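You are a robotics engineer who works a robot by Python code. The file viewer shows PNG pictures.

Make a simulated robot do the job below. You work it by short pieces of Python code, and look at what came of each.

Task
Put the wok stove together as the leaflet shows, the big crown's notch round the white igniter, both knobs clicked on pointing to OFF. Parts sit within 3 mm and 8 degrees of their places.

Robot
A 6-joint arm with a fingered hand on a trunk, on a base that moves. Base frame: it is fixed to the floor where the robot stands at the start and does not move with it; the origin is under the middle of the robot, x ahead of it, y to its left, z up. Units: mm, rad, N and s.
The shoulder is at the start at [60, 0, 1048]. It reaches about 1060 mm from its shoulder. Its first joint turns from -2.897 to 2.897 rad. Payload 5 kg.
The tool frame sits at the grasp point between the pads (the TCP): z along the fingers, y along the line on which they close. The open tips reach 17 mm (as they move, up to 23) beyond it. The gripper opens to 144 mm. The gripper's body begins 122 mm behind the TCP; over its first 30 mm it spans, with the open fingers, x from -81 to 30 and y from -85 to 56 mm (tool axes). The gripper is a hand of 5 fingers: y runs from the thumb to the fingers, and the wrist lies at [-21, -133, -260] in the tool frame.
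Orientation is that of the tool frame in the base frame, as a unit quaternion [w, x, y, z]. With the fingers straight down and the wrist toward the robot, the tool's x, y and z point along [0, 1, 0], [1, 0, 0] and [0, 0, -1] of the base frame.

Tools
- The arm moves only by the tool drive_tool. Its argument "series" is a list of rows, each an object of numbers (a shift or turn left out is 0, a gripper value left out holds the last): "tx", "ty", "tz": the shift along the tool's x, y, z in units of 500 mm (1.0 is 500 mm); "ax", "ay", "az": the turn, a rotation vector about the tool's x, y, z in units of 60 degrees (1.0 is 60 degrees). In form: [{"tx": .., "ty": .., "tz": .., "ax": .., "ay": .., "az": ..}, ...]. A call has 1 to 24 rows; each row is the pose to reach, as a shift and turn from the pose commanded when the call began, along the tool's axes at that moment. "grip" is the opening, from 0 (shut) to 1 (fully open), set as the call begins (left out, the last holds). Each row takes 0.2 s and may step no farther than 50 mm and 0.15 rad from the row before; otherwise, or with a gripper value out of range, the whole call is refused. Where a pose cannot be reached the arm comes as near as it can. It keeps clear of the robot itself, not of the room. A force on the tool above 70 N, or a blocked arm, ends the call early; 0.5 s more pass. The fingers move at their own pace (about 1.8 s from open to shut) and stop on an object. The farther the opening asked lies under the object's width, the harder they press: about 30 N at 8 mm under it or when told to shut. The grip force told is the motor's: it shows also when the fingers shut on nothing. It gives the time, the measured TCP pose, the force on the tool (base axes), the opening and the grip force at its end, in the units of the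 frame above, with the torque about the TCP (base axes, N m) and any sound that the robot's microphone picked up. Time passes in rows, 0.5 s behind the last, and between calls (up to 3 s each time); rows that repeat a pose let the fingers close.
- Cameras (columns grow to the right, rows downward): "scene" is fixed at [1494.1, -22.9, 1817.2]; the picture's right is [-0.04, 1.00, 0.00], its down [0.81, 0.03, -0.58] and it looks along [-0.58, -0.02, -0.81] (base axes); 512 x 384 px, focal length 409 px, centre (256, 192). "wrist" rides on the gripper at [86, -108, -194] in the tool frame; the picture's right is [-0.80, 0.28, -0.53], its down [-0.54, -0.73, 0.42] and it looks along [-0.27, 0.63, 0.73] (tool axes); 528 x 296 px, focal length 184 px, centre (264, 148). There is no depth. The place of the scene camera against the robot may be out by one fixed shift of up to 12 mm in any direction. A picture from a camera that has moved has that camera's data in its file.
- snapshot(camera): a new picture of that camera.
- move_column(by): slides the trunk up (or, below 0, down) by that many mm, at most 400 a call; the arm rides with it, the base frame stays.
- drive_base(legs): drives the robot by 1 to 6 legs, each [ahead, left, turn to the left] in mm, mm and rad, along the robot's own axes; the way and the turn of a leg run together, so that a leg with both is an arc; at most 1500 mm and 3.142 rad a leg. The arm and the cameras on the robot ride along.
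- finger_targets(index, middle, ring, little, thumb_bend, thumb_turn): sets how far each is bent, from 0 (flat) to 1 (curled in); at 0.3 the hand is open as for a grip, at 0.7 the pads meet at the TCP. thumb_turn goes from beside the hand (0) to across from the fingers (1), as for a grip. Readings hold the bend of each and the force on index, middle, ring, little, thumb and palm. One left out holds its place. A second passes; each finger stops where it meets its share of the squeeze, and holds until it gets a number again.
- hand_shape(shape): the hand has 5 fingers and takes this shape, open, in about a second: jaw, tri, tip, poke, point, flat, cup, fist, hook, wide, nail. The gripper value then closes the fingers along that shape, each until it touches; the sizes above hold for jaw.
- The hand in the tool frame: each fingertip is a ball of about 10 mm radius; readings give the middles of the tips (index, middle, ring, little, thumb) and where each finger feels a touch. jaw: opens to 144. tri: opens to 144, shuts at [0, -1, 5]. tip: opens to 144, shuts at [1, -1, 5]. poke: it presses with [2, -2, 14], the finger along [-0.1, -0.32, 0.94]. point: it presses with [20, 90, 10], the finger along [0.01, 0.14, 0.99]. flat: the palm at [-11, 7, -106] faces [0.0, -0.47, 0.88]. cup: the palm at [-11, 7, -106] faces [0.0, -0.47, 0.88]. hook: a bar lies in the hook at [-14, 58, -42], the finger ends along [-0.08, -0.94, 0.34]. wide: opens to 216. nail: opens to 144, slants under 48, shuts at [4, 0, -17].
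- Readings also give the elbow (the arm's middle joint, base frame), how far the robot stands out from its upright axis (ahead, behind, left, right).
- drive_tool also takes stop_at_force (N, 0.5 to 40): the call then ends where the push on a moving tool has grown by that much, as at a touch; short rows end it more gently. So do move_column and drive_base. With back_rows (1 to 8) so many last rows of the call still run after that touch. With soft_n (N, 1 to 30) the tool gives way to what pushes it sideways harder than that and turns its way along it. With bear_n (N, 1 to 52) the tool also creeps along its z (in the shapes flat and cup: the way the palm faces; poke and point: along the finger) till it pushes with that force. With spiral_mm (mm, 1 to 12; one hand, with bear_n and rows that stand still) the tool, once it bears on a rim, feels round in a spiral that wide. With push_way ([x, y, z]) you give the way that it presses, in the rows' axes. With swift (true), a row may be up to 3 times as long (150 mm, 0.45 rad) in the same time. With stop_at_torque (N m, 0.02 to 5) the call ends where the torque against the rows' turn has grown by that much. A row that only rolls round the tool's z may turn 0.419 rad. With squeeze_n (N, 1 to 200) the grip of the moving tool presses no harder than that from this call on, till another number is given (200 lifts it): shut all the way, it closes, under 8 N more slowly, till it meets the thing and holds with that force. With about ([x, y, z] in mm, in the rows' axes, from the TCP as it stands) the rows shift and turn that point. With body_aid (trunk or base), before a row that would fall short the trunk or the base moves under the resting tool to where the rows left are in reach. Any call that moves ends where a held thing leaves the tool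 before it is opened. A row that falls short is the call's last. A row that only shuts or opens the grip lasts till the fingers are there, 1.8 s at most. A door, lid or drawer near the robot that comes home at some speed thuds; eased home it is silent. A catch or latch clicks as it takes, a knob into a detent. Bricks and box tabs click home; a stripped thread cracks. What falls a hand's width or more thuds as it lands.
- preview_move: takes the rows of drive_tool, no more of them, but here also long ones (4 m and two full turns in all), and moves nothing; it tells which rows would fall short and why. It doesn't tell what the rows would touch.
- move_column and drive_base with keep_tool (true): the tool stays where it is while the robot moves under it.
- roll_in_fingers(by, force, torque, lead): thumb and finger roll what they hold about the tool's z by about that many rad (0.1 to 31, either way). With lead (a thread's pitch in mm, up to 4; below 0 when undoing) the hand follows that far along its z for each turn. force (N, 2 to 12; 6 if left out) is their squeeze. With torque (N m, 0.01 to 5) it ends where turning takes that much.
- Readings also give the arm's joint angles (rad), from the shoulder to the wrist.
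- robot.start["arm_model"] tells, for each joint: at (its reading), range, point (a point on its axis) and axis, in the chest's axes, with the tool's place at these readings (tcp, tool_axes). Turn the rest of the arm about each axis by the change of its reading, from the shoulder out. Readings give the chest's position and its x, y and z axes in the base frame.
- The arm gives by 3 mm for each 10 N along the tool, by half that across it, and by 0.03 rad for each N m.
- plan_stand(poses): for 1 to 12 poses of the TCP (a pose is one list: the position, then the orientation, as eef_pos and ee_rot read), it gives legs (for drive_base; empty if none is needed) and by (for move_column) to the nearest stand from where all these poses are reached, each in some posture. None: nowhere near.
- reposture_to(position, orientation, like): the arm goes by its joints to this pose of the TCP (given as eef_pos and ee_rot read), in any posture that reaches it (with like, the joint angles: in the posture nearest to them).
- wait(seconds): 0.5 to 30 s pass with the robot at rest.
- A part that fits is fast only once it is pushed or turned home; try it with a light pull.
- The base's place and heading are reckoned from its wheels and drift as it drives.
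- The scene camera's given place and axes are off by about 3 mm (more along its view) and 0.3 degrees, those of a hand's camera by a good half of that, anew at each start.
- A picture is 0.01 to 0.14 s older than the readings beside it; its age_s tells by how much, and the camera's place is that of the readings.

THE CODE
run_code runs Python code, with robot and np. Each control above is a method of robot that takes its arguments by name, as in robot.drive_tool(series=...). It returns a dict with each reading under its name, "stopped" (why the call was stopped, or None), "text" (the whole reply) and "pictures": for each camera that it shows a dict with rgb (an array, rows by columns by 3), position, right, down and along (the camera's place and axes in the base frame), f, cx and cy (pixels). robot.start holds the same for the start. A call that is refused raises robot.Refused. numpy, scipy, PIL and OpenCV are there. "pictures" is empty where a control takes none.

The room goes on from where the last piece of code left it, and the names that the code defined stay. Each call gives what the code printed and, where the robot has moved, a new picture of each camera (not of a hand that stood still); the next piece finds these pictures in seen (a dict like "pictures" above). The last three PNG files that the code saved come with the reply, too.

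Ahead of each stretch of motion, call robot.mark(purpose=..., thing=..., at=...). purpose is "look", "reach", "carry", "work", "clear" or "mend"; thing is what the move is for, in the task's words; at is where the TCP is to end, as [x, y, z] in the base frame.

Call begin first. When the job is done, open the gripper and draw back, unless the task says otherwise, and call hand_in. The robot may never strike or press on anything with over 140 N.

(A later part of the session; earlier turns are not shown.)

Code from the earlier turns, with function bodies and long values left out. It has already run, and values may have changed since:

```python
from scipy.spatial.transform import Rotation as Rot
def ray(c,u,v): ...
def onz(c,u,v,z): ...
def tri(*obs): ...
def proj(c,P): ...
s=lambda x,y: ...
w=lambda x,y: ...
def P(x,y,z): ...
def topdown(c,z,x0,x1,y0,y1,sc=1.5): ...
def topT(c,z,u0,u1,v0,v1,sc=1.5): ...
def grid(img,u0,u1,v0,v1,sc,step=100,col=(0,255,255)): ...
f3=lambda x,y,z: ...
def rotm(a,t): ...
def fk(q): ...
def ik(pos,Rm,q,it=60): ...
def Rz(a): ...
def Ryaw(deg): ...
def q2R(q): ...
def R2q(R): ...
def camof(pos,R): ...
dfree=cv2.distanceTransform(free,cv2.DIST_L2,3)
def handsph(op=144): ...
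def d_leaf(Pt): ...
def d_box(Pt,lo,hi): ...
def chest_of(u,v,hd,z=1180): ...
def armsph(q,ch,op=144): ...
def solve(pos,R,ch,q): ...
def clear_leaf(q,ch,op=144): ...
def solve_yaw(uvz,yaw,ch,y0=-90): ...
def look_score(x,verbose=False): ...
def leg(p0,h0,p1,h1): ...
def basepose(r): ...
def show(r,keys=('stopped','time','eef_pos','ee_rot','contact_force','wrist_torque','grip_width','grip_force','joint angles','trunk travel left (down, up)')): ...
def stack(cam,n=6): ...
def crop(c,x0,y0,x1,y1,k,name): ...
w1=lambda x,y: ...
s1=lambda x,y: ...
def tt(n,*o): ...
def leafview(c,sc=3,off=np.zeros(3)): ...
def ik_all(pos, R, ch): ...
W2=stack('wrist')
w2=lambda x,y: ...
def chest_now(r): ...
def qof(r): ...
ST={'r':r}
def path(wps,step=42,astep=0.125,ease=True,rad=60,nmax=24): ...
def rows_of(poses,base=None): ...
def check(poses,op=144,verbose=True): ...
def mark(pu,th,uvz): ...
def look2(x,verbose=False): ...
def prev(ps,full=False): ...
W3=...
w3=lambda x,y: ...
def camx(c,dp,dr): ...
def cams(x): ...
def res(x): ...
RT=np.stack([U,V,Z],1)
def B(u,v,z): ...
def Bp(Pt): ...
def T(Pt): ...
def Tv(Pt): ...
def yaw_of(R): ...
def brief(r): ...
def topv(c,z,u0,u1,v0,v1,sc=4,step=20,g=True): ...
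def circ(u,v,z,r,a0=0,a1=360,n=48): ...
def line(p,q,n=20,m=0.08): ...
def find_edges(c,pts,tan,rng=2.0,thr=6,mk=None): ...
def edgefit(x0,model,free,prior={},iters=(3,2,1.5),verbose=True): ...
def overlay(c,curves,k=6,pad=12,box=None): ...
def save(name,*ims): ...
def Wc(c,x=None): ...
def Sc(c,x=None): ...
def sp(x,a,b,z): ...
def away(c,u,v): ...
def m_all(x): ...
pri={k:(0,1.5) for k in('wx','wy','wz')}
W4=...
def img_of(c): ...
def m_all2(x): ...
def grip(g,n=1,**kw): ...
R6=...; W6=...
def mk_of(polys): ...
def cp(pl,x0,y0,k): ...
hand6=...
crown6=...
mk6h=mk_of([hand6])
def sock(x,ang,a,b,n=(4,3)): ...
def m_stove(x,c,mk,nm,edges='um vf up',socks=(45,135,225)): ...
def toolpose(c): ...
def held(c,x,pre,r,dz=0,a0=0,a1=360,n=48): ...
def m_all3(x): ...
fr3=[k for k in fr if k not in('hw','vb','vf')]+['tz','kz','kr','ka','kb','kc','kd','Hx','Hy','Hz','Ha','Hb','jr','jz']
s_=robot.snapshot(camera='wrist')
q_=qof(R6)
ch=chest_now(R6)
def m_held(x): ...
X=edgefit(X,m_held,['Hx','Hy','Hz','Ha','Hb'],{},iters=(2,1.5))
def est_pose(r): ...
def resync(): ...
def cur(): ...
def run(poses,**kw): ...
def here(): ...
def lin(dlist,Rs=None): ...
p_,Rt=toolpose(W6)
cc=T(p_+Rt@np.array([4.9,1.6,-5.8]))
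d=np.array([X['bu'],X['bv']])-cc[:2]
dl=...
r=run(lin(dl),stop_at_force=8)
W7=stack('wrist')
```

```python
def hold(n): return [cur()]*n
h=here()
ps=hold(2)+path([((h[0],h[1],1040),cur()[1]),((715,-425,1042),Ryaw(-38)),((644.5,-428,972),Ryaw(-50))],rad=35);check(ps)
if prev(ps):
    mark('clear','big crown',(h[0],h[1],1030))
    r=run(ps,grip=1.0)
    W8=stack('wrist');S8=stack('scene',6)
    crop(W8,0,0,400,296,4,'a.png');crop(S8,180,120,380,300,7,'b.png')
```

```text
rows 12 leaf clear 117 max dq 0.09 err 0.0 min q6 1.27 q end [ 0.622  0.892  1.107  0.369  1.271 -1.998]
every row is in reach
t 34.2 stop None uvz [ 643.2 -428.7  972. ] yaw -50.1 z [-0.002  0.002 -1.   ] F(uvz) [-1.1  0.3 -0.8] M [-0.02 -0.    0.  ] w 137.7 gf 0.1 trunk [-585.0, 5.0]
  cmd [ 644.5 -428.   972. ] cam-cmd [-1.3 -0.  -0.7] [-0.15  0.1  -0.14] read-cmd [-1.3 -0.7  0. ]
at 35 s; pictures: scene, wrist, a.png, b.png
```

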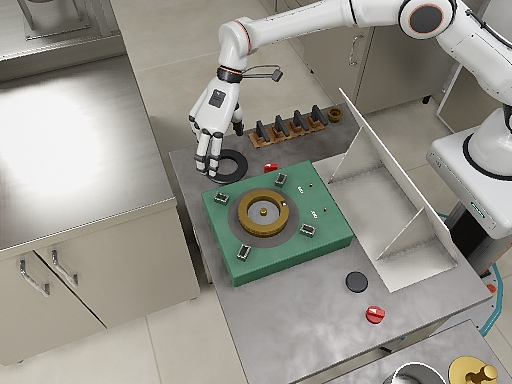

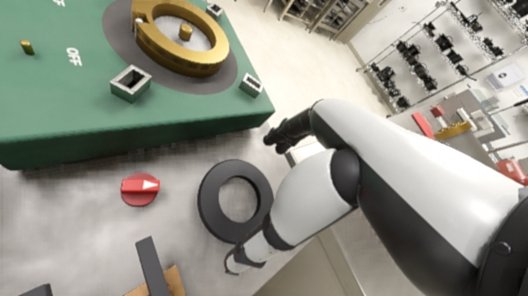

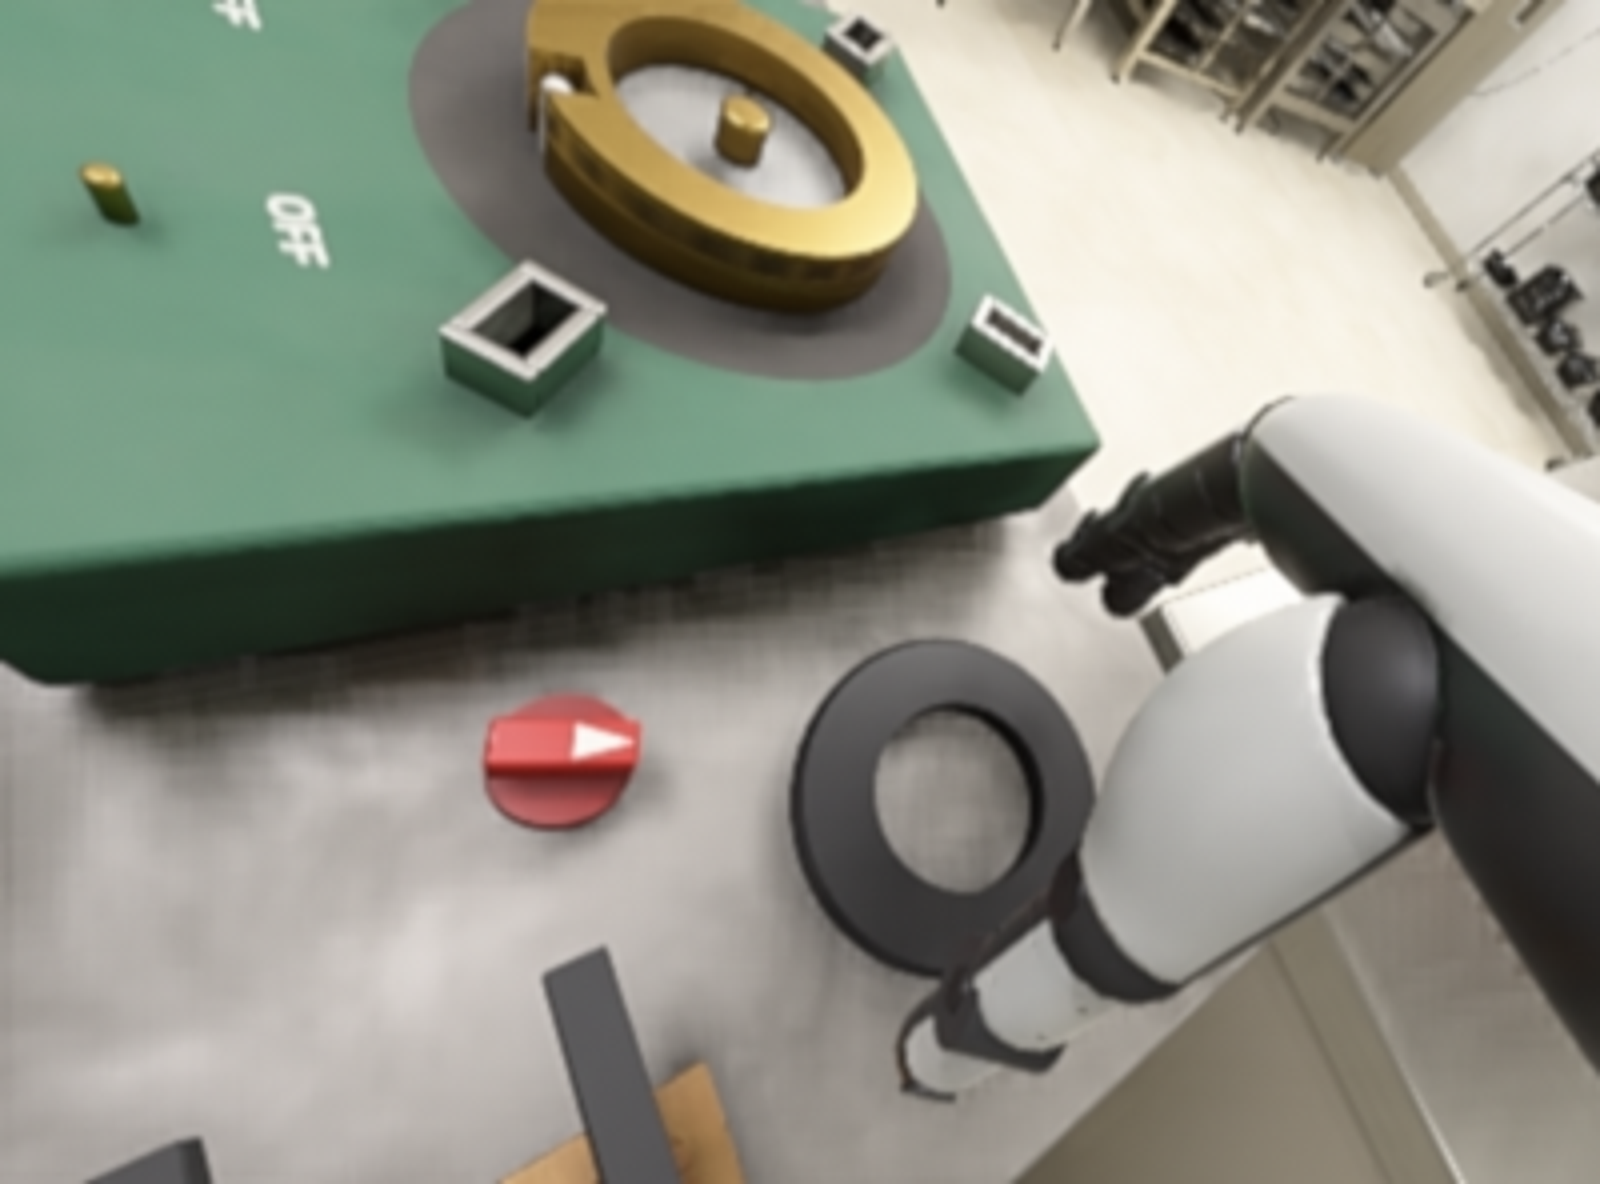

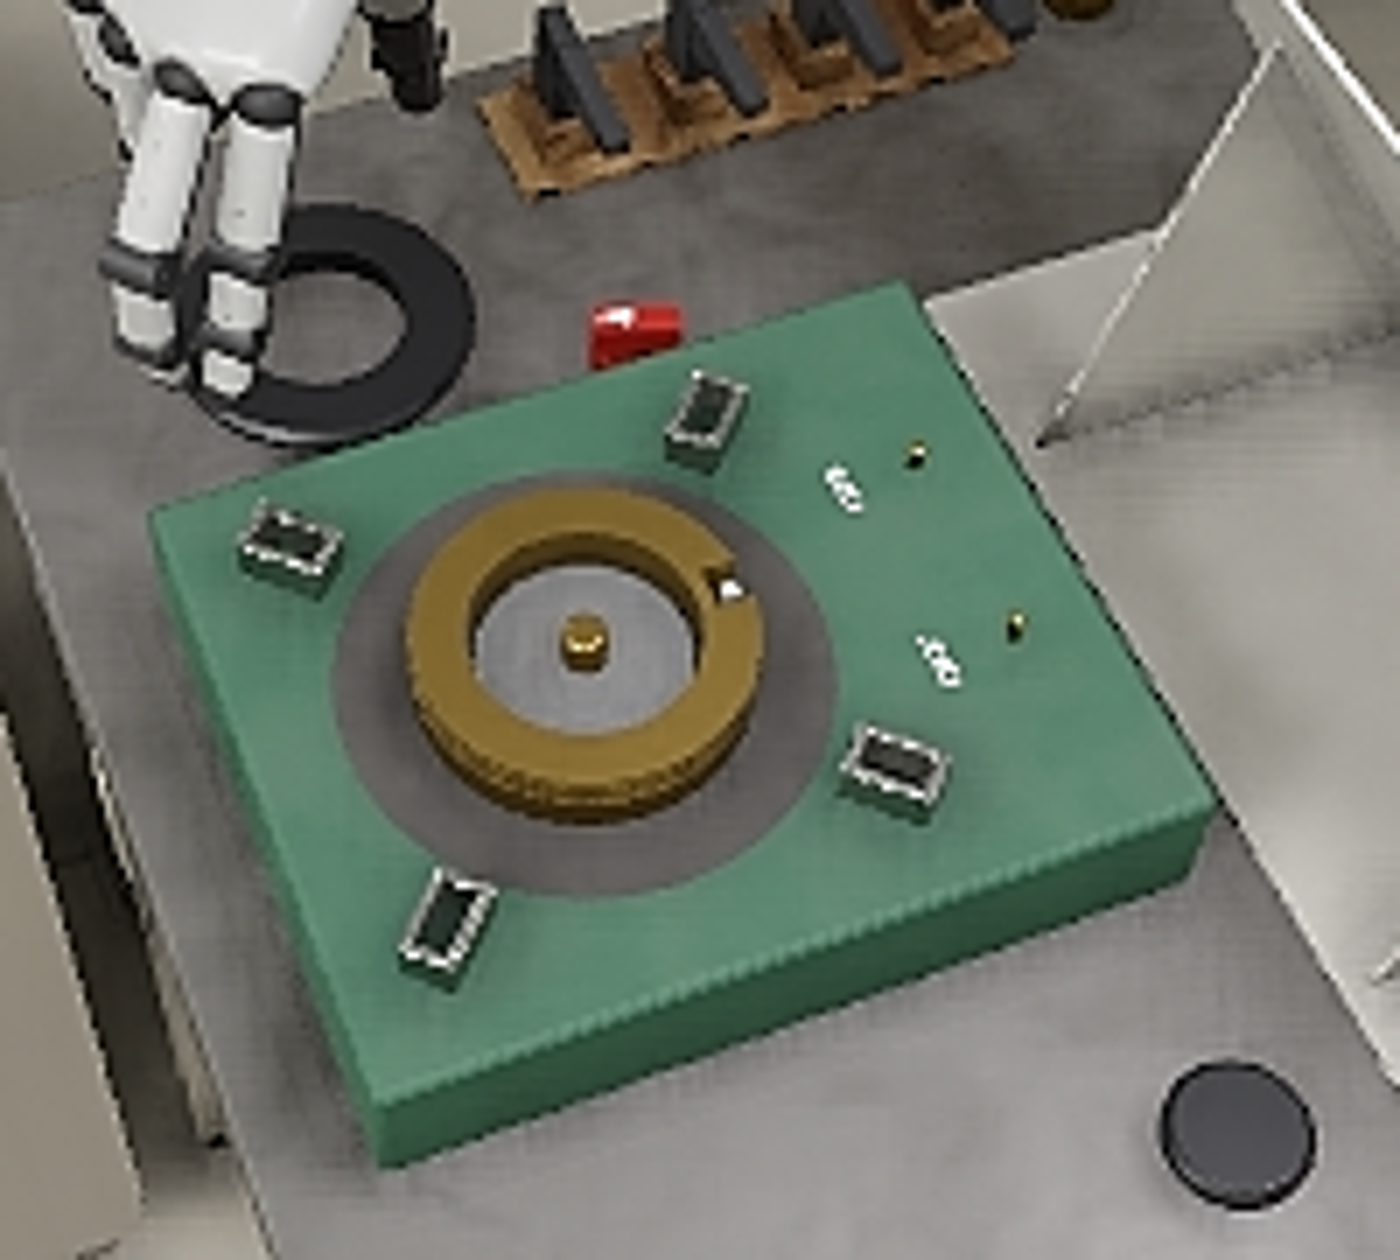

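```python
def Wc(c,x=None):
    x=x or X
    Rc=np.stack([c['right'],c['down'],c['along']],1);n=c.get('nm','')
    d=np.array([x.get(n+'_'+k,0.) for k in 'xyzabc'])
    return camx(c,Rc@np.array([x['wx'],x['wy'],x['wz']])+d[:3],Rc@np.radians([x['wa'],x['wb'],x['wc']])+np.radians(d[3:]))
VIEWS=[]
def addview(c,n):
    c['nm']=n;VIEWS.append(n)
    for k in 'xyzabc':X.setdefault(n+'_'+k,0.)
for c,n in((W2,'A'),(W3,'C'),(W4,'D'),(W6,'E'),(W7,'F'),(W8,'G')):addview(c,n)
def vfree(ns): return [n+'_'+k for n in ns for k in 'xyzabc']
def vpri(ns): return {n+'_'+k:(0,0.6 if k in'xyz' else 0.07) for n in ns for k in 'xyzabc'}
mk7=mk_of([hand6,crown6,cp([(735,640),(790,505),(850,440),(950,402),(1050,425),(1175,545),(1040,800),(900,870),(800,810)],60,60,5)])
X.update(Cu=875.6,Cv=-406.2,Cz=998,rt=6,rl=10)
def m_ring(x):
    G=Wc(W8,x);a=away(G,x['ru'],x['rv'])
    return [('Grro',G,circ(x['ru'],x['rv'],x['rz'],x['rro'],a-90,a+90,30),dfree),('Grri',G,circ(x['ru'],x['rv'],x['rz'],x['rri'],a+90,a+270,20),dfree),
      ('Grob',G,circ(x['ru'],x['rv'],x['rz']-x['rt'],x['rro'],a+110,a+250,20),dfree),('Grib',G,circ(x['ru'],x['rv'],x['rz']-x['rl'],x['rri'],a-60,a+60,14),dfree)]
def m_all4(x):
    L=[m for m in m_all3(x) if m[0] not in('Eho','Ehi','Ehb','Eko225')]+m_ring(x)
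    F=Wc(W7,x);G=Wc(W8,x);S=Sc(S8,x)
    L+=m_stove(x,F,mk7,'F',edges='',socks=(45,135))
    L+=[('Gdisc',G,circ(x['bu'],x['bv'],x['bz'],x['rd'],70,255,30),dfree)]+[('Gk%d'%a,G,sock(x,a,x['ka'],x['kb']),dfree) for a in(135,225)]+[('Gki',G,sock(x,135,x['kc'],x['kd']),dfree)]
    L+=[('GCo',G,circ(x['Cu'],x['Cv'],x['Cz'],x['cro'],110,330,30),dfree),('GCi',G,circ(x['Cu'],x['Cv'],x['Cz'],x['cri'],n=30),dfree),
        ('SCo',S,circ(x['Cu'],x['Cv'],x['Cz'],x['cro'],105,250,20),None),('SCi',S,circ(x['Cu'],x['Cv'],x['Cz'],x['cri'],n=30),None),
        ('FCo',F,circ(x['Cu'],x['Cv'],x['Cz'],x['cro'],105,435,50),mk6h),('FCi',F,circ(x['Cu'],x['Cv'],x['Cz'],x['cri'],n=40),mk6h)]
    return L
fr4=[k for k in fr3 if k[0]!='H']+['Cu','Cv','Cz','rt','rl']+vfree(VIEWS)
pri4=dict(pri);pri4.update(vpri(VIEWS))
X=edgefit(X,m_all4,fr4,pri4,iters=(2.5,1.5,1.2))
save('a.png',overlay(Wc(W8),[m[2] for m in m_all4(X) if m[0][0]=='G'],5,box=(0,0,330,296)))
```

```text
wx=-1.26(1.20)  wy=-0.45(0.98)  wz=-0.75(1.36)  wa=0.13(0.07)  wb=-0.06(0.07)  wc=0.04(0.08)  sx=6.83(2.12)  sy=13.10(2.32)  sz=-3.88(2.50)  sa=-0.13(0.12)  sb=0.19(0.13)  sc=1.11(0.10)  bu=875.49(0.77)  bv=-407.15(0.79)  bz=970.84(1.83)  bth=-0.16(0.09)  rd=87.80(0.14)  hz=981.74(1.84)  hr=38.37(0.17)  cu=1132.07(0.84)  cv=-445.63(0.88)  cz=929.08(1.86)  cro=60.12(0.11)  cri=40.52(0.08)  ru=644.47(0.90)  rv=-428.37(0.95)  rz=912.37(1.95)  rro=62.56(0.22)  rri=33.91(0.18)  pu=1089.04(0.79)  pv=-256.56(0.80)  pz=913.17(1.93)  pr=25.61(0.22)  tz=902.01(1.88)  kz=987.67(1.82)  kr=112.96(0.19)  ka=16.13(0.07)  kb=10.12(0.06)  kc=12.60(0.07)  kd=6.53(0.06)  jr=6.14(0.34)  jz=998.27(1.99)  Cu=875.59(0.77)  Cv=-407.44(0.80)  Cz=998.59(1.83)  rt=4.43(1.11)  rl=9.30(0.63)  A_x=-0.04(0.55)  A_y=0.04(0.55)  A_z=0.03(0.52)  A_a=0.02(0.06)  A_b=0.04(0.06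)  A_c=0.03(0.05)  C_x=0.38(0.60)  C_y=-0.21(0.55)  C_z=-0.27(0.60)  C_a=0.01(0.06)  C_b=-0.01(0.06)  C_c=-0.01(0.06)  D_x=0.08(0.54)  D_y=0.31(0.60)  D_z=0.05(0.48)  D_a=0.03(0.07)  D_b=0.01(0.07)  D_c=0.01(0.07)  E_x=-0.95(0.71)  E_y=-0.80(0.71)  E_z=-0.80(0.48)  E_a=0.05(0.07)  E_b=-0.01(0.07)  E_c=-0.01(0.05)  F_x=0.37(0.63)  F_y=0.55(0.68)  F_z=0.17(0.46)  F_a=0.01(0.06)  F_b=-0.12(0.11)  F_c=0.02(0.05)  G_x=-0.17(0.45)  G_y=-0.04(0.47)  G_z=0.94(0.52)  G_a=0.01(0.06)  G_b=0.02(0.06)  G_c=-0.03(0.05)
Sdisc:45 0.01/0.13  Shub:20 0.09/0.10  Adisc:46 0.02/0.12  Ahub:30 -0.07/0.15  Cdisc:16 0.04/0.14  Scro:36 0.07/0.14  Scri:30 -0.02/0.14  Acro:35 -0.17/0.22  Acri:30 0.20/0.17  Ccro:35 -0.23/0.16  Ccri:30 0.33/0.18  Srro:24 0.01/0.13  Srri:14 0.15/0.33  Arro:24 0.05/0.13  Arri:13 0.22/0.29  Scap:14 -0.01/0.08  Ccap:14 -0.01/0.08  Dcro:29 0.01/0.14  Dcri:37 0.01/0.18  Acb:12 -0.22/0.12  Dcb:14 -0.11/0.14  Scb:10 -0.15/0.09  Ccb:10 0.04/0.13  Edisc:29 -0.06/0.12  Eko45:12 -0.10/0.11  Eki45:14 0.05/0.09  Eko135:14 -0.02/0.16  Eki135:14 -0.08/0.14  Eki225:11 -0.02/0.14  Sk45:10 -0.01/0.20  Sk135:10 0.14/0.22  Sk225:8 0.11/0.32  Sk315:10 0.01/0.37  Ehub:16 -0.01/0.12  Ejet:9 0.00/0.18  Ecap:14 0.02/0.14  Grro:17 -0.03/0.07  Grri:18 -0.13/0.39  Grob:17 0.01/0.09  Grib:14 -0.01/0.13  Fdisc:33 -0.02/0.13  Fko45:13 0.06/0.14  Fki45:14 0.14/0.12  Fko135:14 0.06/0.09  Fki135:14 -0.15/0.10  Gdisc:30 0.08/0.21  Gk135:14 -0.09/0.10  Gk225:14 0.32/0.50  Gki:14 0.12/0.09  GCo:30 -0.06/0.07  GCi:27 -0.05/0.16  SCo:20 0.02/0.15  SCi:27 -0.03/0.22  FCo:19 0.19/0.10  FCi:27 -0.02/0.19
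at 35 s; pictures: a.png
```

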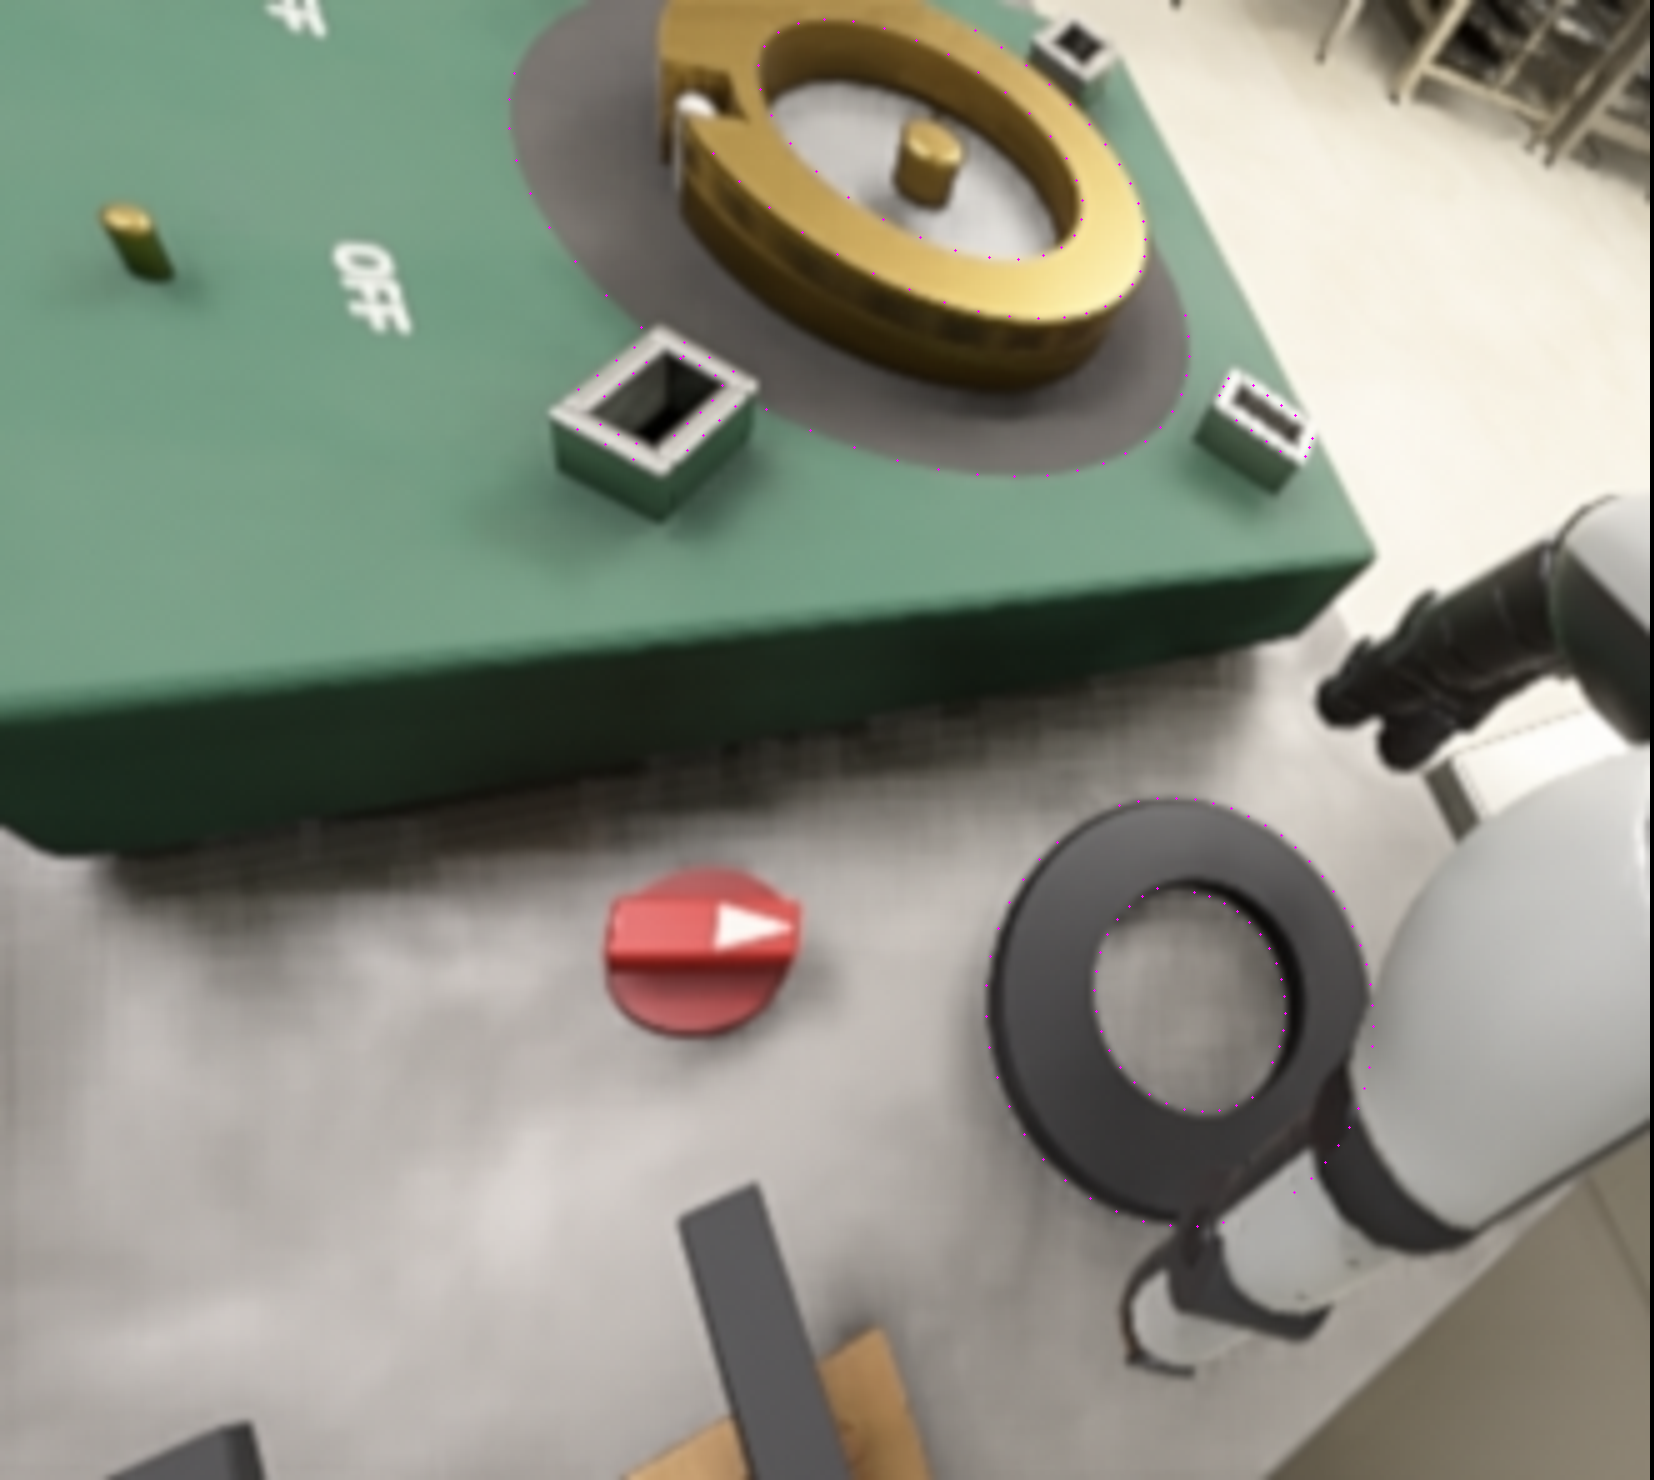

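```python
print(r['text'])
save('a.png',topv(Wc(W8),929,660,740,-360,-270,10,10),topv(Wc(W4),929,1130,1210,-300,-210,10,10))
```

```text
time: 34.2
eef_pos: [768.1, -142.4, 972.0]
ee_rot: [-0.001, 0.845, 0.535, -0.001]
contact_force: [-1.1, -0.2, -0.8]
wrist_torque: [-0.02, -0.01, 0.0]
grip_width: 137.7
grip_force: 0.1
shape: tri
bend: [0.3, 0.3, 0.95, 0.96, 0.32, 0.97]
finger forces: [0.1, 0.0, 0.0, 0.1, 0.1, 0.0]
fingertips: [[11.9, 80.4, 4.9], [-11.6, 82.3, 6.2], [-34.7, -10.0, -78.5], [-51.7, -10.8, -88.5], [-0.4, -82.3, 3.3]]
joint angles: [0.621, 0.89, 0.0, 1.112, 0.37, 1.264, -1.997]
elbow: [708.2, 284.4, 1368.2]
joints allow a turn about the tool's z of: [0.873, -0.524]
trunk travel left (down, up): [-585.0, 5.0]
robot x, y, heading: [736.8, 630.1, -1.13]
stands out: [810.0, 319.0, 319.0, 464.0]
chest position: [737.3, 628.3, 1176.5]
chest axes: [[0.4266, -0.9044, -0.0015], [0.9044, 0.4266, 0.0007], [0.0, -0.0016, 1.0]]
at 35 s; pictures: a.png
```

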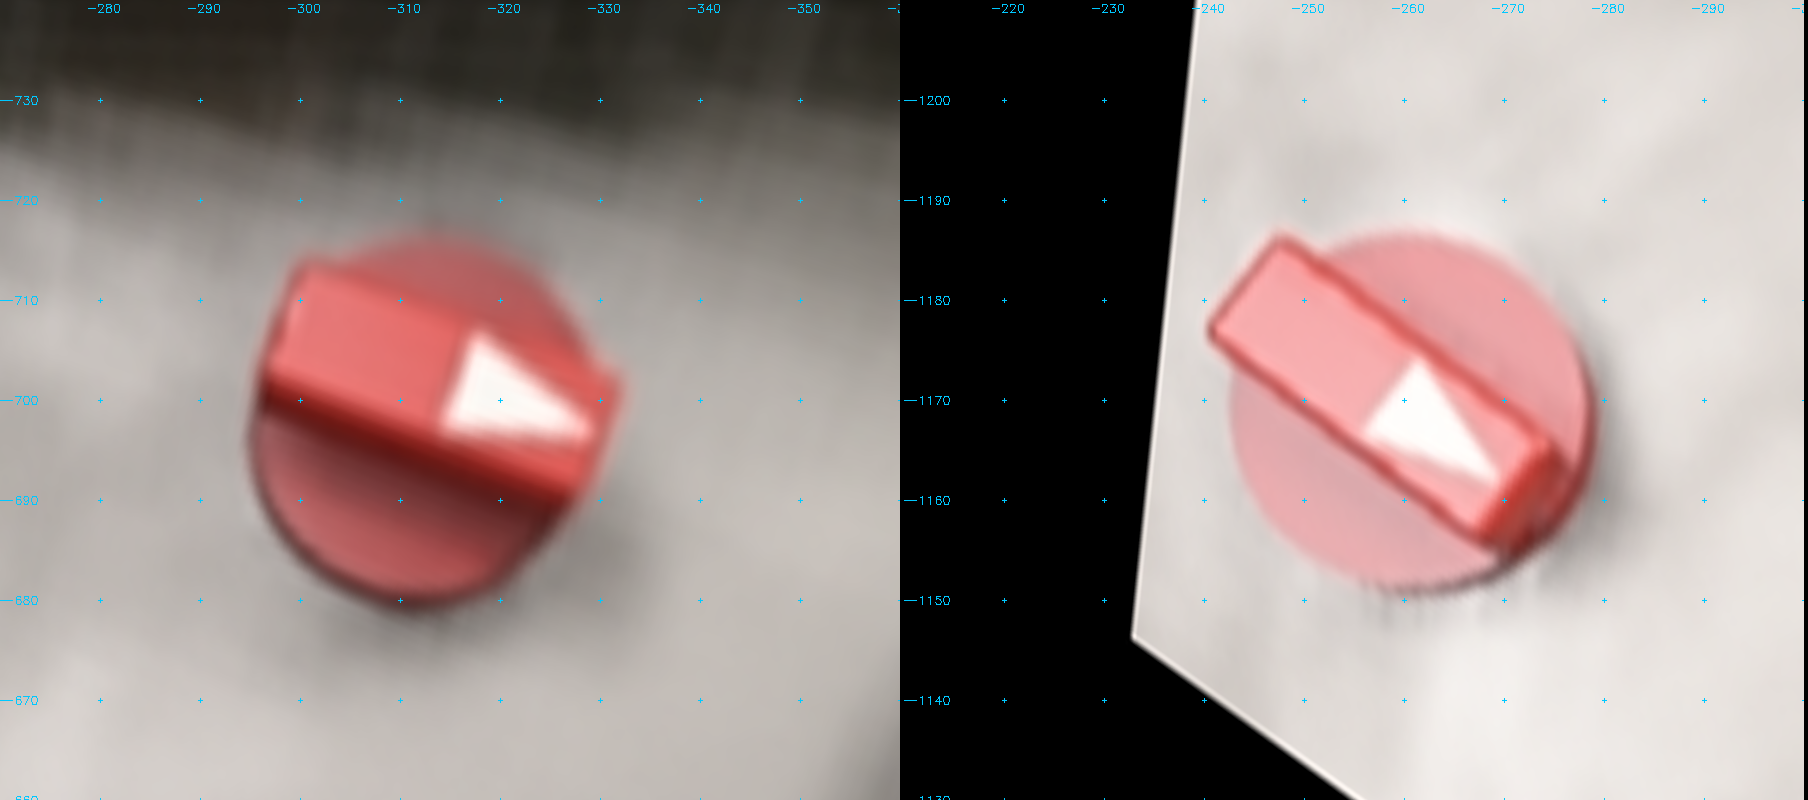

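```python
h=here();d=np.array([644.5,-428.4])-(h[:2]+[-1.3,-0.3])+np.array([-1.0,1.2]) # ring centre sits ~1.5 mm toward the fingers
dl=[(d[0]*min(1,(i+1)/2),d[1]*min(1,(i+1)/2),-z) for i,z in enumerate(list(np.arange(5,46,5))+list(np.arange(47.5,61,2)))]
dl+=[(d[0],d[1],dl[-1][2]+0.6)]
mark('reach','ring cap',(644.5,-428.4,917))
r=run(lin(dl),stop_at_force=3,back_rows=1);print(r['fingertips'],r['finger forces'])
```

```text
t 39.0 stop None uvz [ 644.3 -427.3  917.3] yaw -50.1 z [-0.003 -0.004 -1.   ] F(uvz) [-0.5  0.1 -0.6] M [-0.07 -0.    0.  ] w 137.7 gf 0.0 trunk [-585.0, 5.0]
   ['touch: [-, [-17.4, 87.2, 17.0], -, -, -]', 'a touch in row 16; it went on from row 17']
  cmd [ 644.8 -426.9  913.1] cam-cmd [-0.9  0.6  4.3] [-0.17  0.15 -0.21] read-cmd [-0.5 -0.4  4.2]
[[11.9, 80.4, 4.9], [-11.6, 82.3, 6.2], [-34.7, -10.0, -78.5], [-51.7, -10.8, -88.5], [-0.4, -82.3, 3.3]] [0.0, 0.4, 0.0, 0.0, 0.0, 0.0]
at 39 s; pictures: scene, wrist
```

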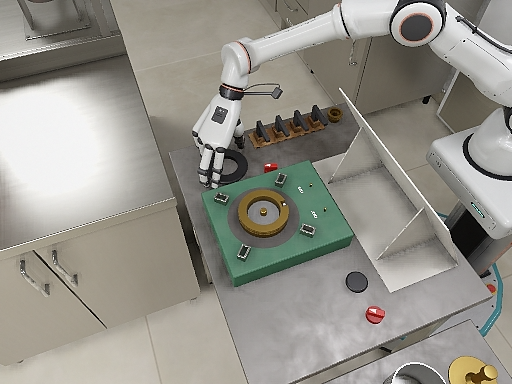

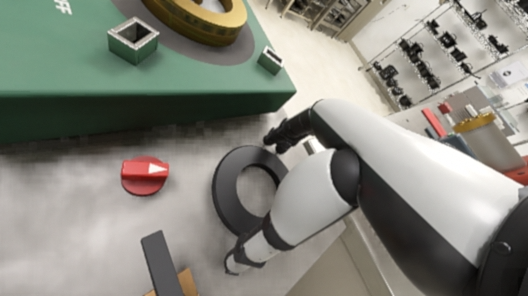

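```python
resync();print(here())
_run=run
def run(poses,**kw):
    r=_run(poses,**kw)
    if 'a touch in row' in r['text']: resync()
    return r
r=run(lin([(0,0,0.5)]),grip=0.0,squeeze_n=20)
r2=r
print(r['fingertips'],r['finger forces'],r.get('touch'))
```

```text
[ 643.918 -426.605  917.328]
t 42.6 stop None uvz [ 644.8 -425.5  918.4] yaw -50.1 z [-0.006  0.001 -1.   ] F(uvz) [0.7 0.6 1.6] M [0.09 0.11 0.05] w 118.5 gf 19.9 trunk [-585.0, 5.0]
   ['touch: [[10.8, 64.2, 5.8], [-11.7, 63.9, 6.9], -, -, [0.4, -58.5, 8.5]]']
  cmd [ 643.9 -426.6  917.8] cam-cmd [-0.9  1.4  0.4] [0.22 0.13 0.13] read-cmd [0.9 1.1 0.6]
[[11.9, 70.8, 5.7], [-12.0, 72.5, 5.5], [-35.3, -9.2, -85.1], [-50.8, -10.4, -93.8], [0.4, -66.3, 3.1]] [8.8, 8.5, 0.0, 0.0, 17.2, 0.1] [[10.8, 64.2, 5.8], [-11.7, 63.9, 6.9], None, None, [0.4, -58.5, 8.5]]
at 43 s; pictures: scene, wrist
```

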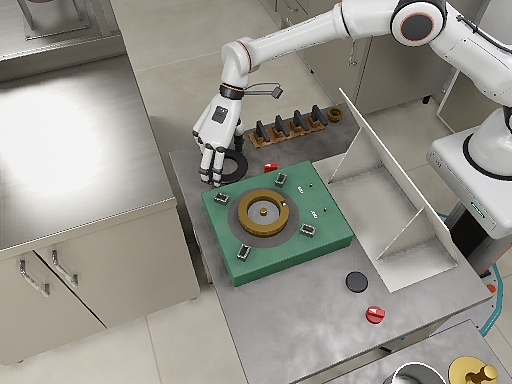

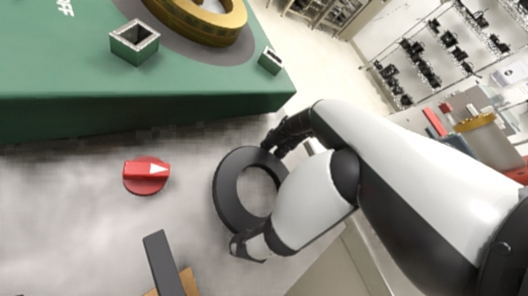

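```python
mark('carry','ring cap',(875,-407,1010))
r=run(lin([(0,0,z) for z in(4,11,21,32,40)]));print(r['fingertips'],r['finger forces'],r.get('touch'))
W9=stack('wrist',4);crop(W9,150,100,340,296,6,'a.png')
```

```text
t 44.0 stop stopped in row 5: the held thing left the tool; the commanded pose is now the measured one uvz [ 642.8 -426.1  940.8] yaw -50.0 z [-0.004 -0.001 -1.   ] F(uvz) [-0.  -1.7 -0.7] M [-0.01 -0.   -0.03] w 57.2 gf 0.0 trunk [-585.0, 5.0]
   ['stopped in row 5: the held thing left the tool; the commanded pose is now the measured one']
  cmd [ 643.9 -426.6  957.8] cam-cmd [ -2.3   0.6 -16.1] [-0.02  0.01  0.03] read-cmd [ -1.2   0.5 -17. ]
[[12.2, 39.9, 5.4], [-13.2, 42.4, 5.7], [-34.9, -10.4, -78.9], [-51.7, -12.5, -88.2], [0.8, -33.7, 3.5]] [0.1, 0.0, 0.1, 0.0, 0.1, 0.0] None
at 44 s; pictures: scene, wrist, a.png
```

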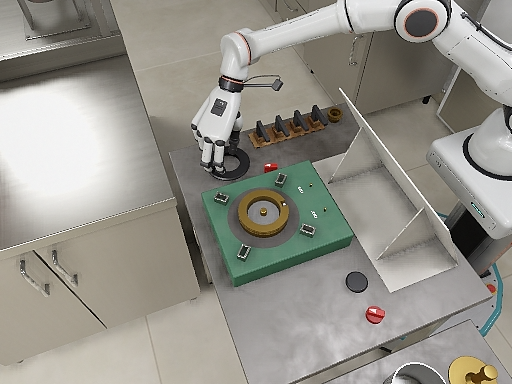

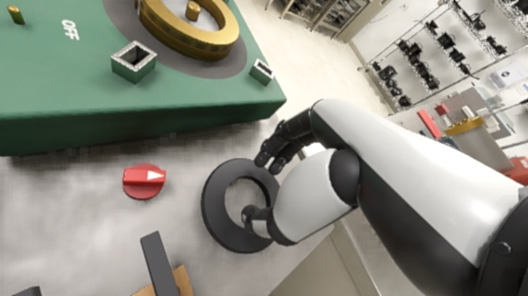

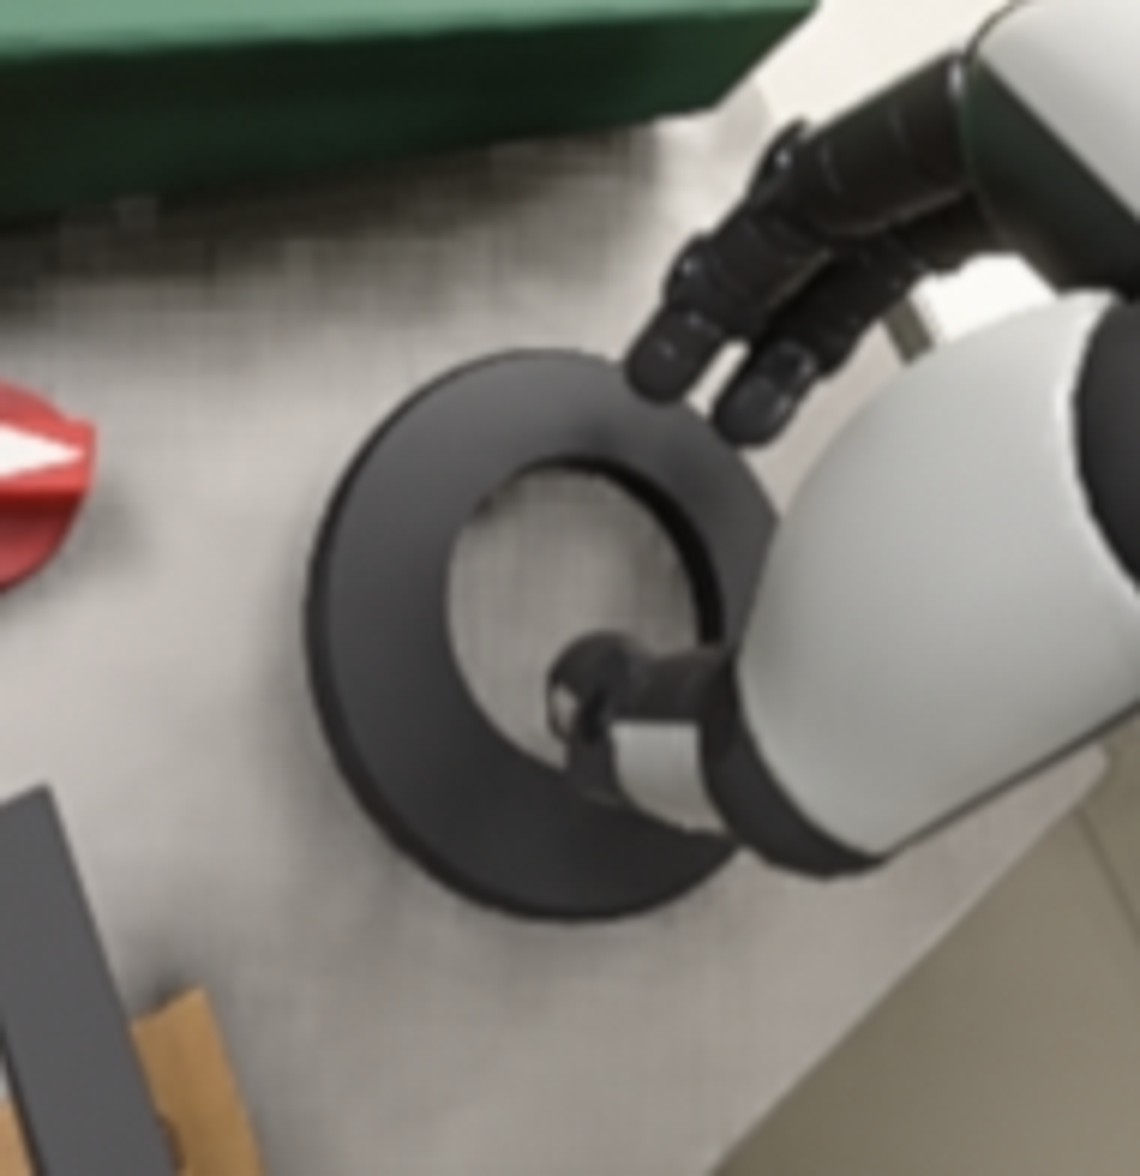

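```python
for k in ('bz','hz','cz','rz','pz','tz','kz','jz','Cz'):pass
pri4['tz']=(900.4,0.4)
X=edgefit(X,m_all4,fr4,pri4,iters=(1.5,),verbose=False)
print({k:round(v,2) for k,v in X.items() if '_' not in k})
hand9=cp([(620,370),(690,250),(800,115),(960,40),(1200,0),(2400,600),(2400,1180),(1140,1180),(1140,720),(830,885),(720,840),(560,780),(540,680),(600,625),(730,640),(780,520),(750,450),(710,420),(660,405)],150,100,6)
mk9=mk_of([hand9]);S9=stack('scene',4)
def m_r9(x):
    G=Wc(W9,x);a=away(G,x['Ru'],x['Rv'])
    return [('o',G,circ(x['Ru'],x['Rv'],x['rz'],x['rro'],a-90,a+90,30),mk9),('i',G,circ(x['Ru'],x['Rv'],x['rz'],x['rri'],a+90,a+270,20),mk9),
      ('ob',G,circ(x['Ru'],x['Rv'],x['rz']-x['rt'],x['rro'],a+110,a+250,20),mk9),('ib',G,circ(x['Ru'],x['Rv'],x['rz']-x['rl'],x['rri'],a-60,a+60,14),mk9)]
X.update(Ru=640,Rv=-423)
X=edgefit(X,m_r9,['Ru','Rv'],{},iters=(6,4,2,1.5))
save('a.png',overlay(Wc(W9),[m[2] for m in m_r9(X)],8))
```

```text
{'wx': np.float64(-1.87), 'wy': np.float64(0.14), 'wz': np.float64(0.23), 'wa': np.float64(0.14), 'wb': np.float64(-0.08), 'wc': np.float64(0.03), 'sx': np.float64(6.71), 'sy': np.float64(13.49), 'sz': np.float64(-4.91), 'sa': np.float64(-0.16), 'sb': np.float64(0.18), 'sc': np.float64(1.11), 'bu': np.float64(875.52), 'bv': np.float64(-407.21), 'bz': np.float64(969.38), 'bth': np.float64(-0.15), 'hw': np.float64(123.4), 'vb': np.float64(-119.52), 'vf': np.float64(182.05), 'rd': np.float64(87.83), 'hz': np.float64(980.22), 'hr': np.float64(38.46), 'cu': np.float64(1132.11), 'cv': np.float64(-445.68), 'cz': np.float64(927.61), 'cro': np.float64(60.12), 'cri': np.float64(40.51), 'ru': np.float64(644.42), 'rv': np.float64(-428.42), 'rz': np.float64(910.95), 'rro': np.float64(62.55), 'rri': np.float64(33.91), 'pu': np.float64(1089.07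), 'pv': np.float64(-256.58), 'pz': np.float64(911.83), 'pr': np.float64(25.6), 'tz': np.float64(900.48), 'tu0': 528, 'tu1': 1228, 'tv0': -568, 'tv1': 25, 'kz': np.float64(986.22), 'kr': np.float64(113.0), 'ka': np.float64(16.15), 'kb': np.float64(10.15), 'kc': np.float64(12.6), 'kd': np.float64(6.55), 'hx': 0, 'hy': 2.4, 'Hx': np.float64(4.85), 'Hy': np.float64(1.81), 'Hz': np.float64(-5.42), 'Ha': np.float64(-0.26), 'Hb': np.float64(-0.24), 'jr': np.float64(6.46), 'jz': np.float64(996.33), 'Cu': np.float64(875.57), 'Cv': np.float64(-407.44), 'Cz': np.float64(997.23), 'rt': np.float64(4.33), 'rl': np.float64(9.23)}
Ru=635.32(0.10)  Rv=-418.84(0.08)
o:8 0.06/0.09  i:13 -0.10/0.33  ob:20 0.03/0.13  ib:9 0.19/0.15
at 46 s; pictures: a.png
```

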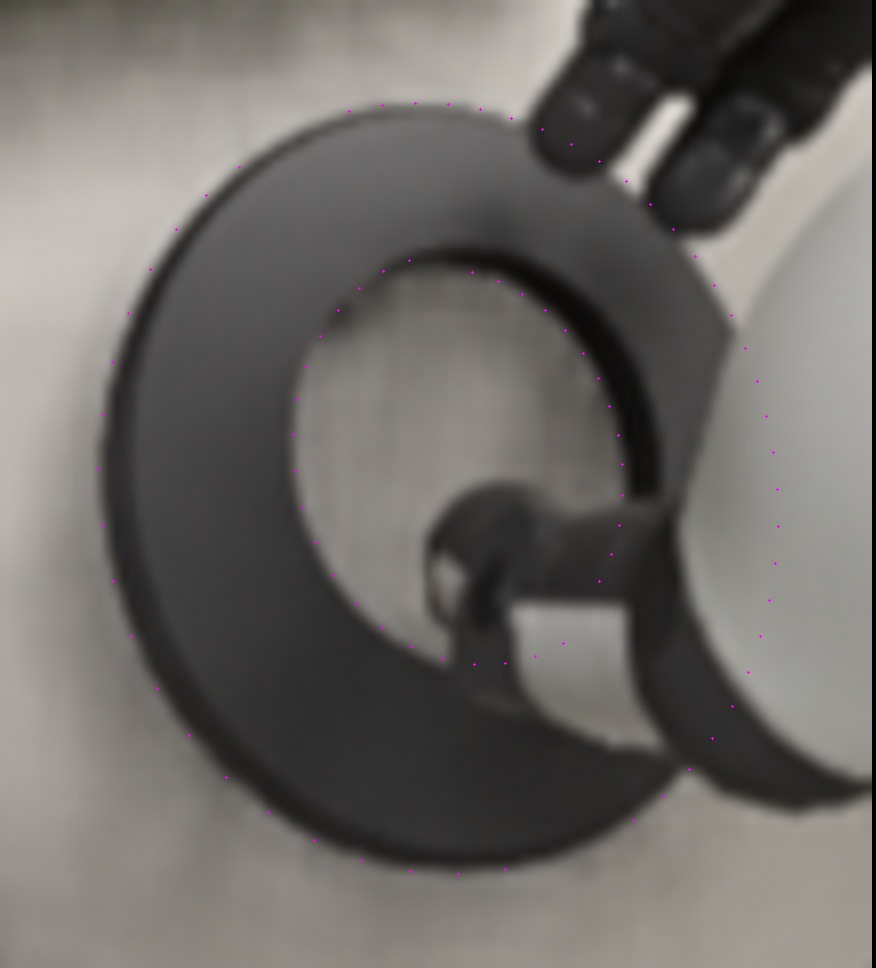

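```python
print(T(onz(Wc(W8),705/4,1065/4,904)))
def Rt_(yaw,pitch=0,roll=0): return Ryaw(yaw)@Rot.from_euler('xy',[pitch,roll],degrees=True).as_matrix()
Rg=Rt_(-50,-1.4)
yv=np.array([np.cos(np.radians(-50)),np.sin(np.radians(-50))])
g=np.array([635.3,-418.8])-1.5*yv+[0.6,-0.4]
h=here()
ps=[(B(h[0]+(g[0]-h[0])*t,h[1]+(g[1]-h[1])*t,z),Rt_(-50,-1.4*t)) for t,z in((.3,h[2]),(.6,h[2]-1),(.9,h[2]-2),(1,h[2]-4),(1,h[2]-6),(1,h[2]-9),(1,926),(1,921))]
mark('mend','ring cap',(g[0],g[1],916))
r=run(ps,grip=1.0);print(r['fingertips'])
r=run(hold(5),bear_n=5);print(r['fingertips'],r['finger forces'])
```

```text
[ 607.107 -324.401  904.   ]
t 49.0 stop None uvz [ 637.5 -418.1  919.9] yaw -50.1 z [ 0.008 -0.013 -1.   ] F(uvz) [ 0.6 -0.5  0. ] M [-0.02 -0.   -0.01] w 143.7 gf 0.1 trunk [-585.0, 5.0]
  cmd [ 634.9 -418.1  921. ] cam-cmd [ 1.8 -0.1 -1. ] [ 0.29  0.42 -0.08] read-cmd [ 2.6 -0.1 -1.1]
[[12.5, 81.3, 4.6], [-13.6, 81.7, 5.7], [-34.9, -10.4, -78.9], [-51.7, -12.5, -88.2], [0.0, -83.0, 2.4]]
t 50.3 stop None uvz [ 637.4 -419.1  913.9] yaw -50.0 z [ 0.011 -0.023 -1.   ] F(uvz) [0.  0.5 5.6] M [-0.06  0.01 -0.01] w 143.6 gf 0.1 trunk [-585.0, 5.0]
   ['mean force: [-0.27, -0.18, 1.77]', 'touch: [-, [-14.4, 85.1, 17.5], -, -, [0.3, -83.2, 13.2]]']
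  cmd [ 634.9 -418.1  921. ] cam-cmd [ 2.4 -0.6 -6. ] [-0.12  0.22 -0.15] read-cmd [ 2.5 -1.  -7.1]
[[12.5, 81.3, 4.6], [-12.0, 81.7, 6.3], [-34.9, -10.4, -78.9], [-51.7, -12.5, -88.2], [0.0, -83.0, 2.4]] [0.0, 2.5, 0.1, 0.1, 2.3, 0.0]
at 50 s; pictures: scene, wrist
```

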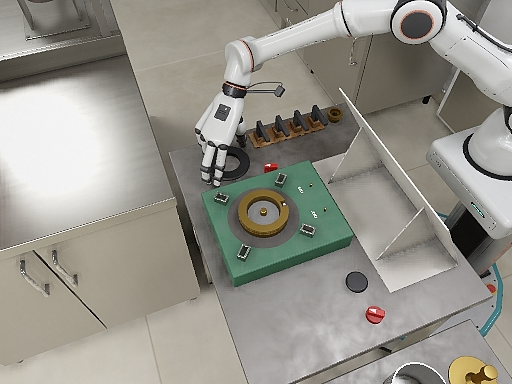

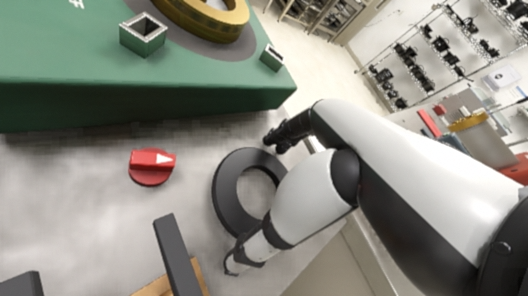

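```python
r=run(hold(4),grip=0.0,squeeze_n=15,bear_n=4);print(r['fingertips'],r['finger forces'])
```

```text
t 51.6 stop None uvz [ 638.6 -420.2  915.8] yaw -50.0 z [ 0.009 -0.021 -1.   ] F(uvz) [-0.3 -1.7  4.1] M [-0.07 -0.04  0.03] w 124.8 gf 0.1 trunk [-585.0, 5.0]
   ['mean force: [0.42, -0.24, 4.54]', 'touch: [-, [-13.4, 71.5, 16.3], -, -, [-0.6, -80.0, 13.8]]']
  cmd [ 637.4 -418.8  914.6] cam-cmd [-0.2 -1.6  1.2] [-0.04  0.07  0.  ] read-cmd [ 1.3 -1.4  1.2]
[[11.7, 68.0, 6.1], [-13.5, 70.7, 5.4], [-34.9, -10.4, -78.9], [-51.7, -12.5, -88.2], [0.3, -78.8, 4.1]] [0.0, 3.3, 0.0, 0.1, 1.8, 0.0]
at 52 s; pictures: scene, wrist
```

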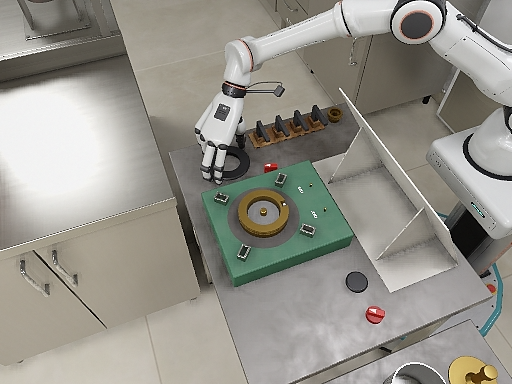

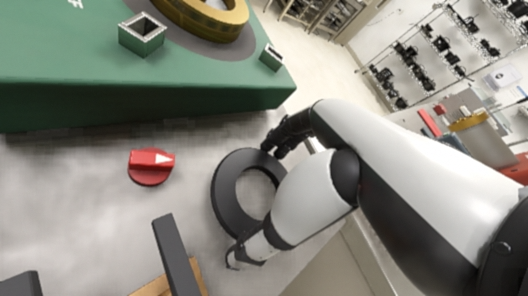

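```python
r=run(hold(6),grip=0.0,bear_n=2);print(r['fingertips'],r['finger forces'])
```

```text
t 53.1 stop None uvz [ 637.1 -419.   916.3] yaw -50.0 z [ 0.006 -0.017 -1.   ] F(uvz) [-0.   0.1  2.2] M [0.03 0.03 0.02] w 122.1 gf 14.8 trunk [-585.0, 5.0]
   ['mean force: [0.2, -0.69, 3.07]', 'touch: [[11.5, 57.2, 5.5], [-11.6, 58.8, 7.4], -, -, [-1.3, -67.6, 5.6]]']
  cmd [ 637.7 -420.3  915.8] cam-cmd [-0.9  2.4  0.8] [0.35 0.16 0.01] read-cmd [-0.6  1.3  0.5]
[[12.6, 64.9, 5.4], [-13.6, 66.2, 5.1], [-35.2, -7.9, -92.1], [-52.0, -8.6, -98.8], [-0.5, -74.6, 4.7]] [6.0, 7.6, 0.0, 0.0, 14.6, 0.0]
at 53 s; pictures: scene, wrist
```

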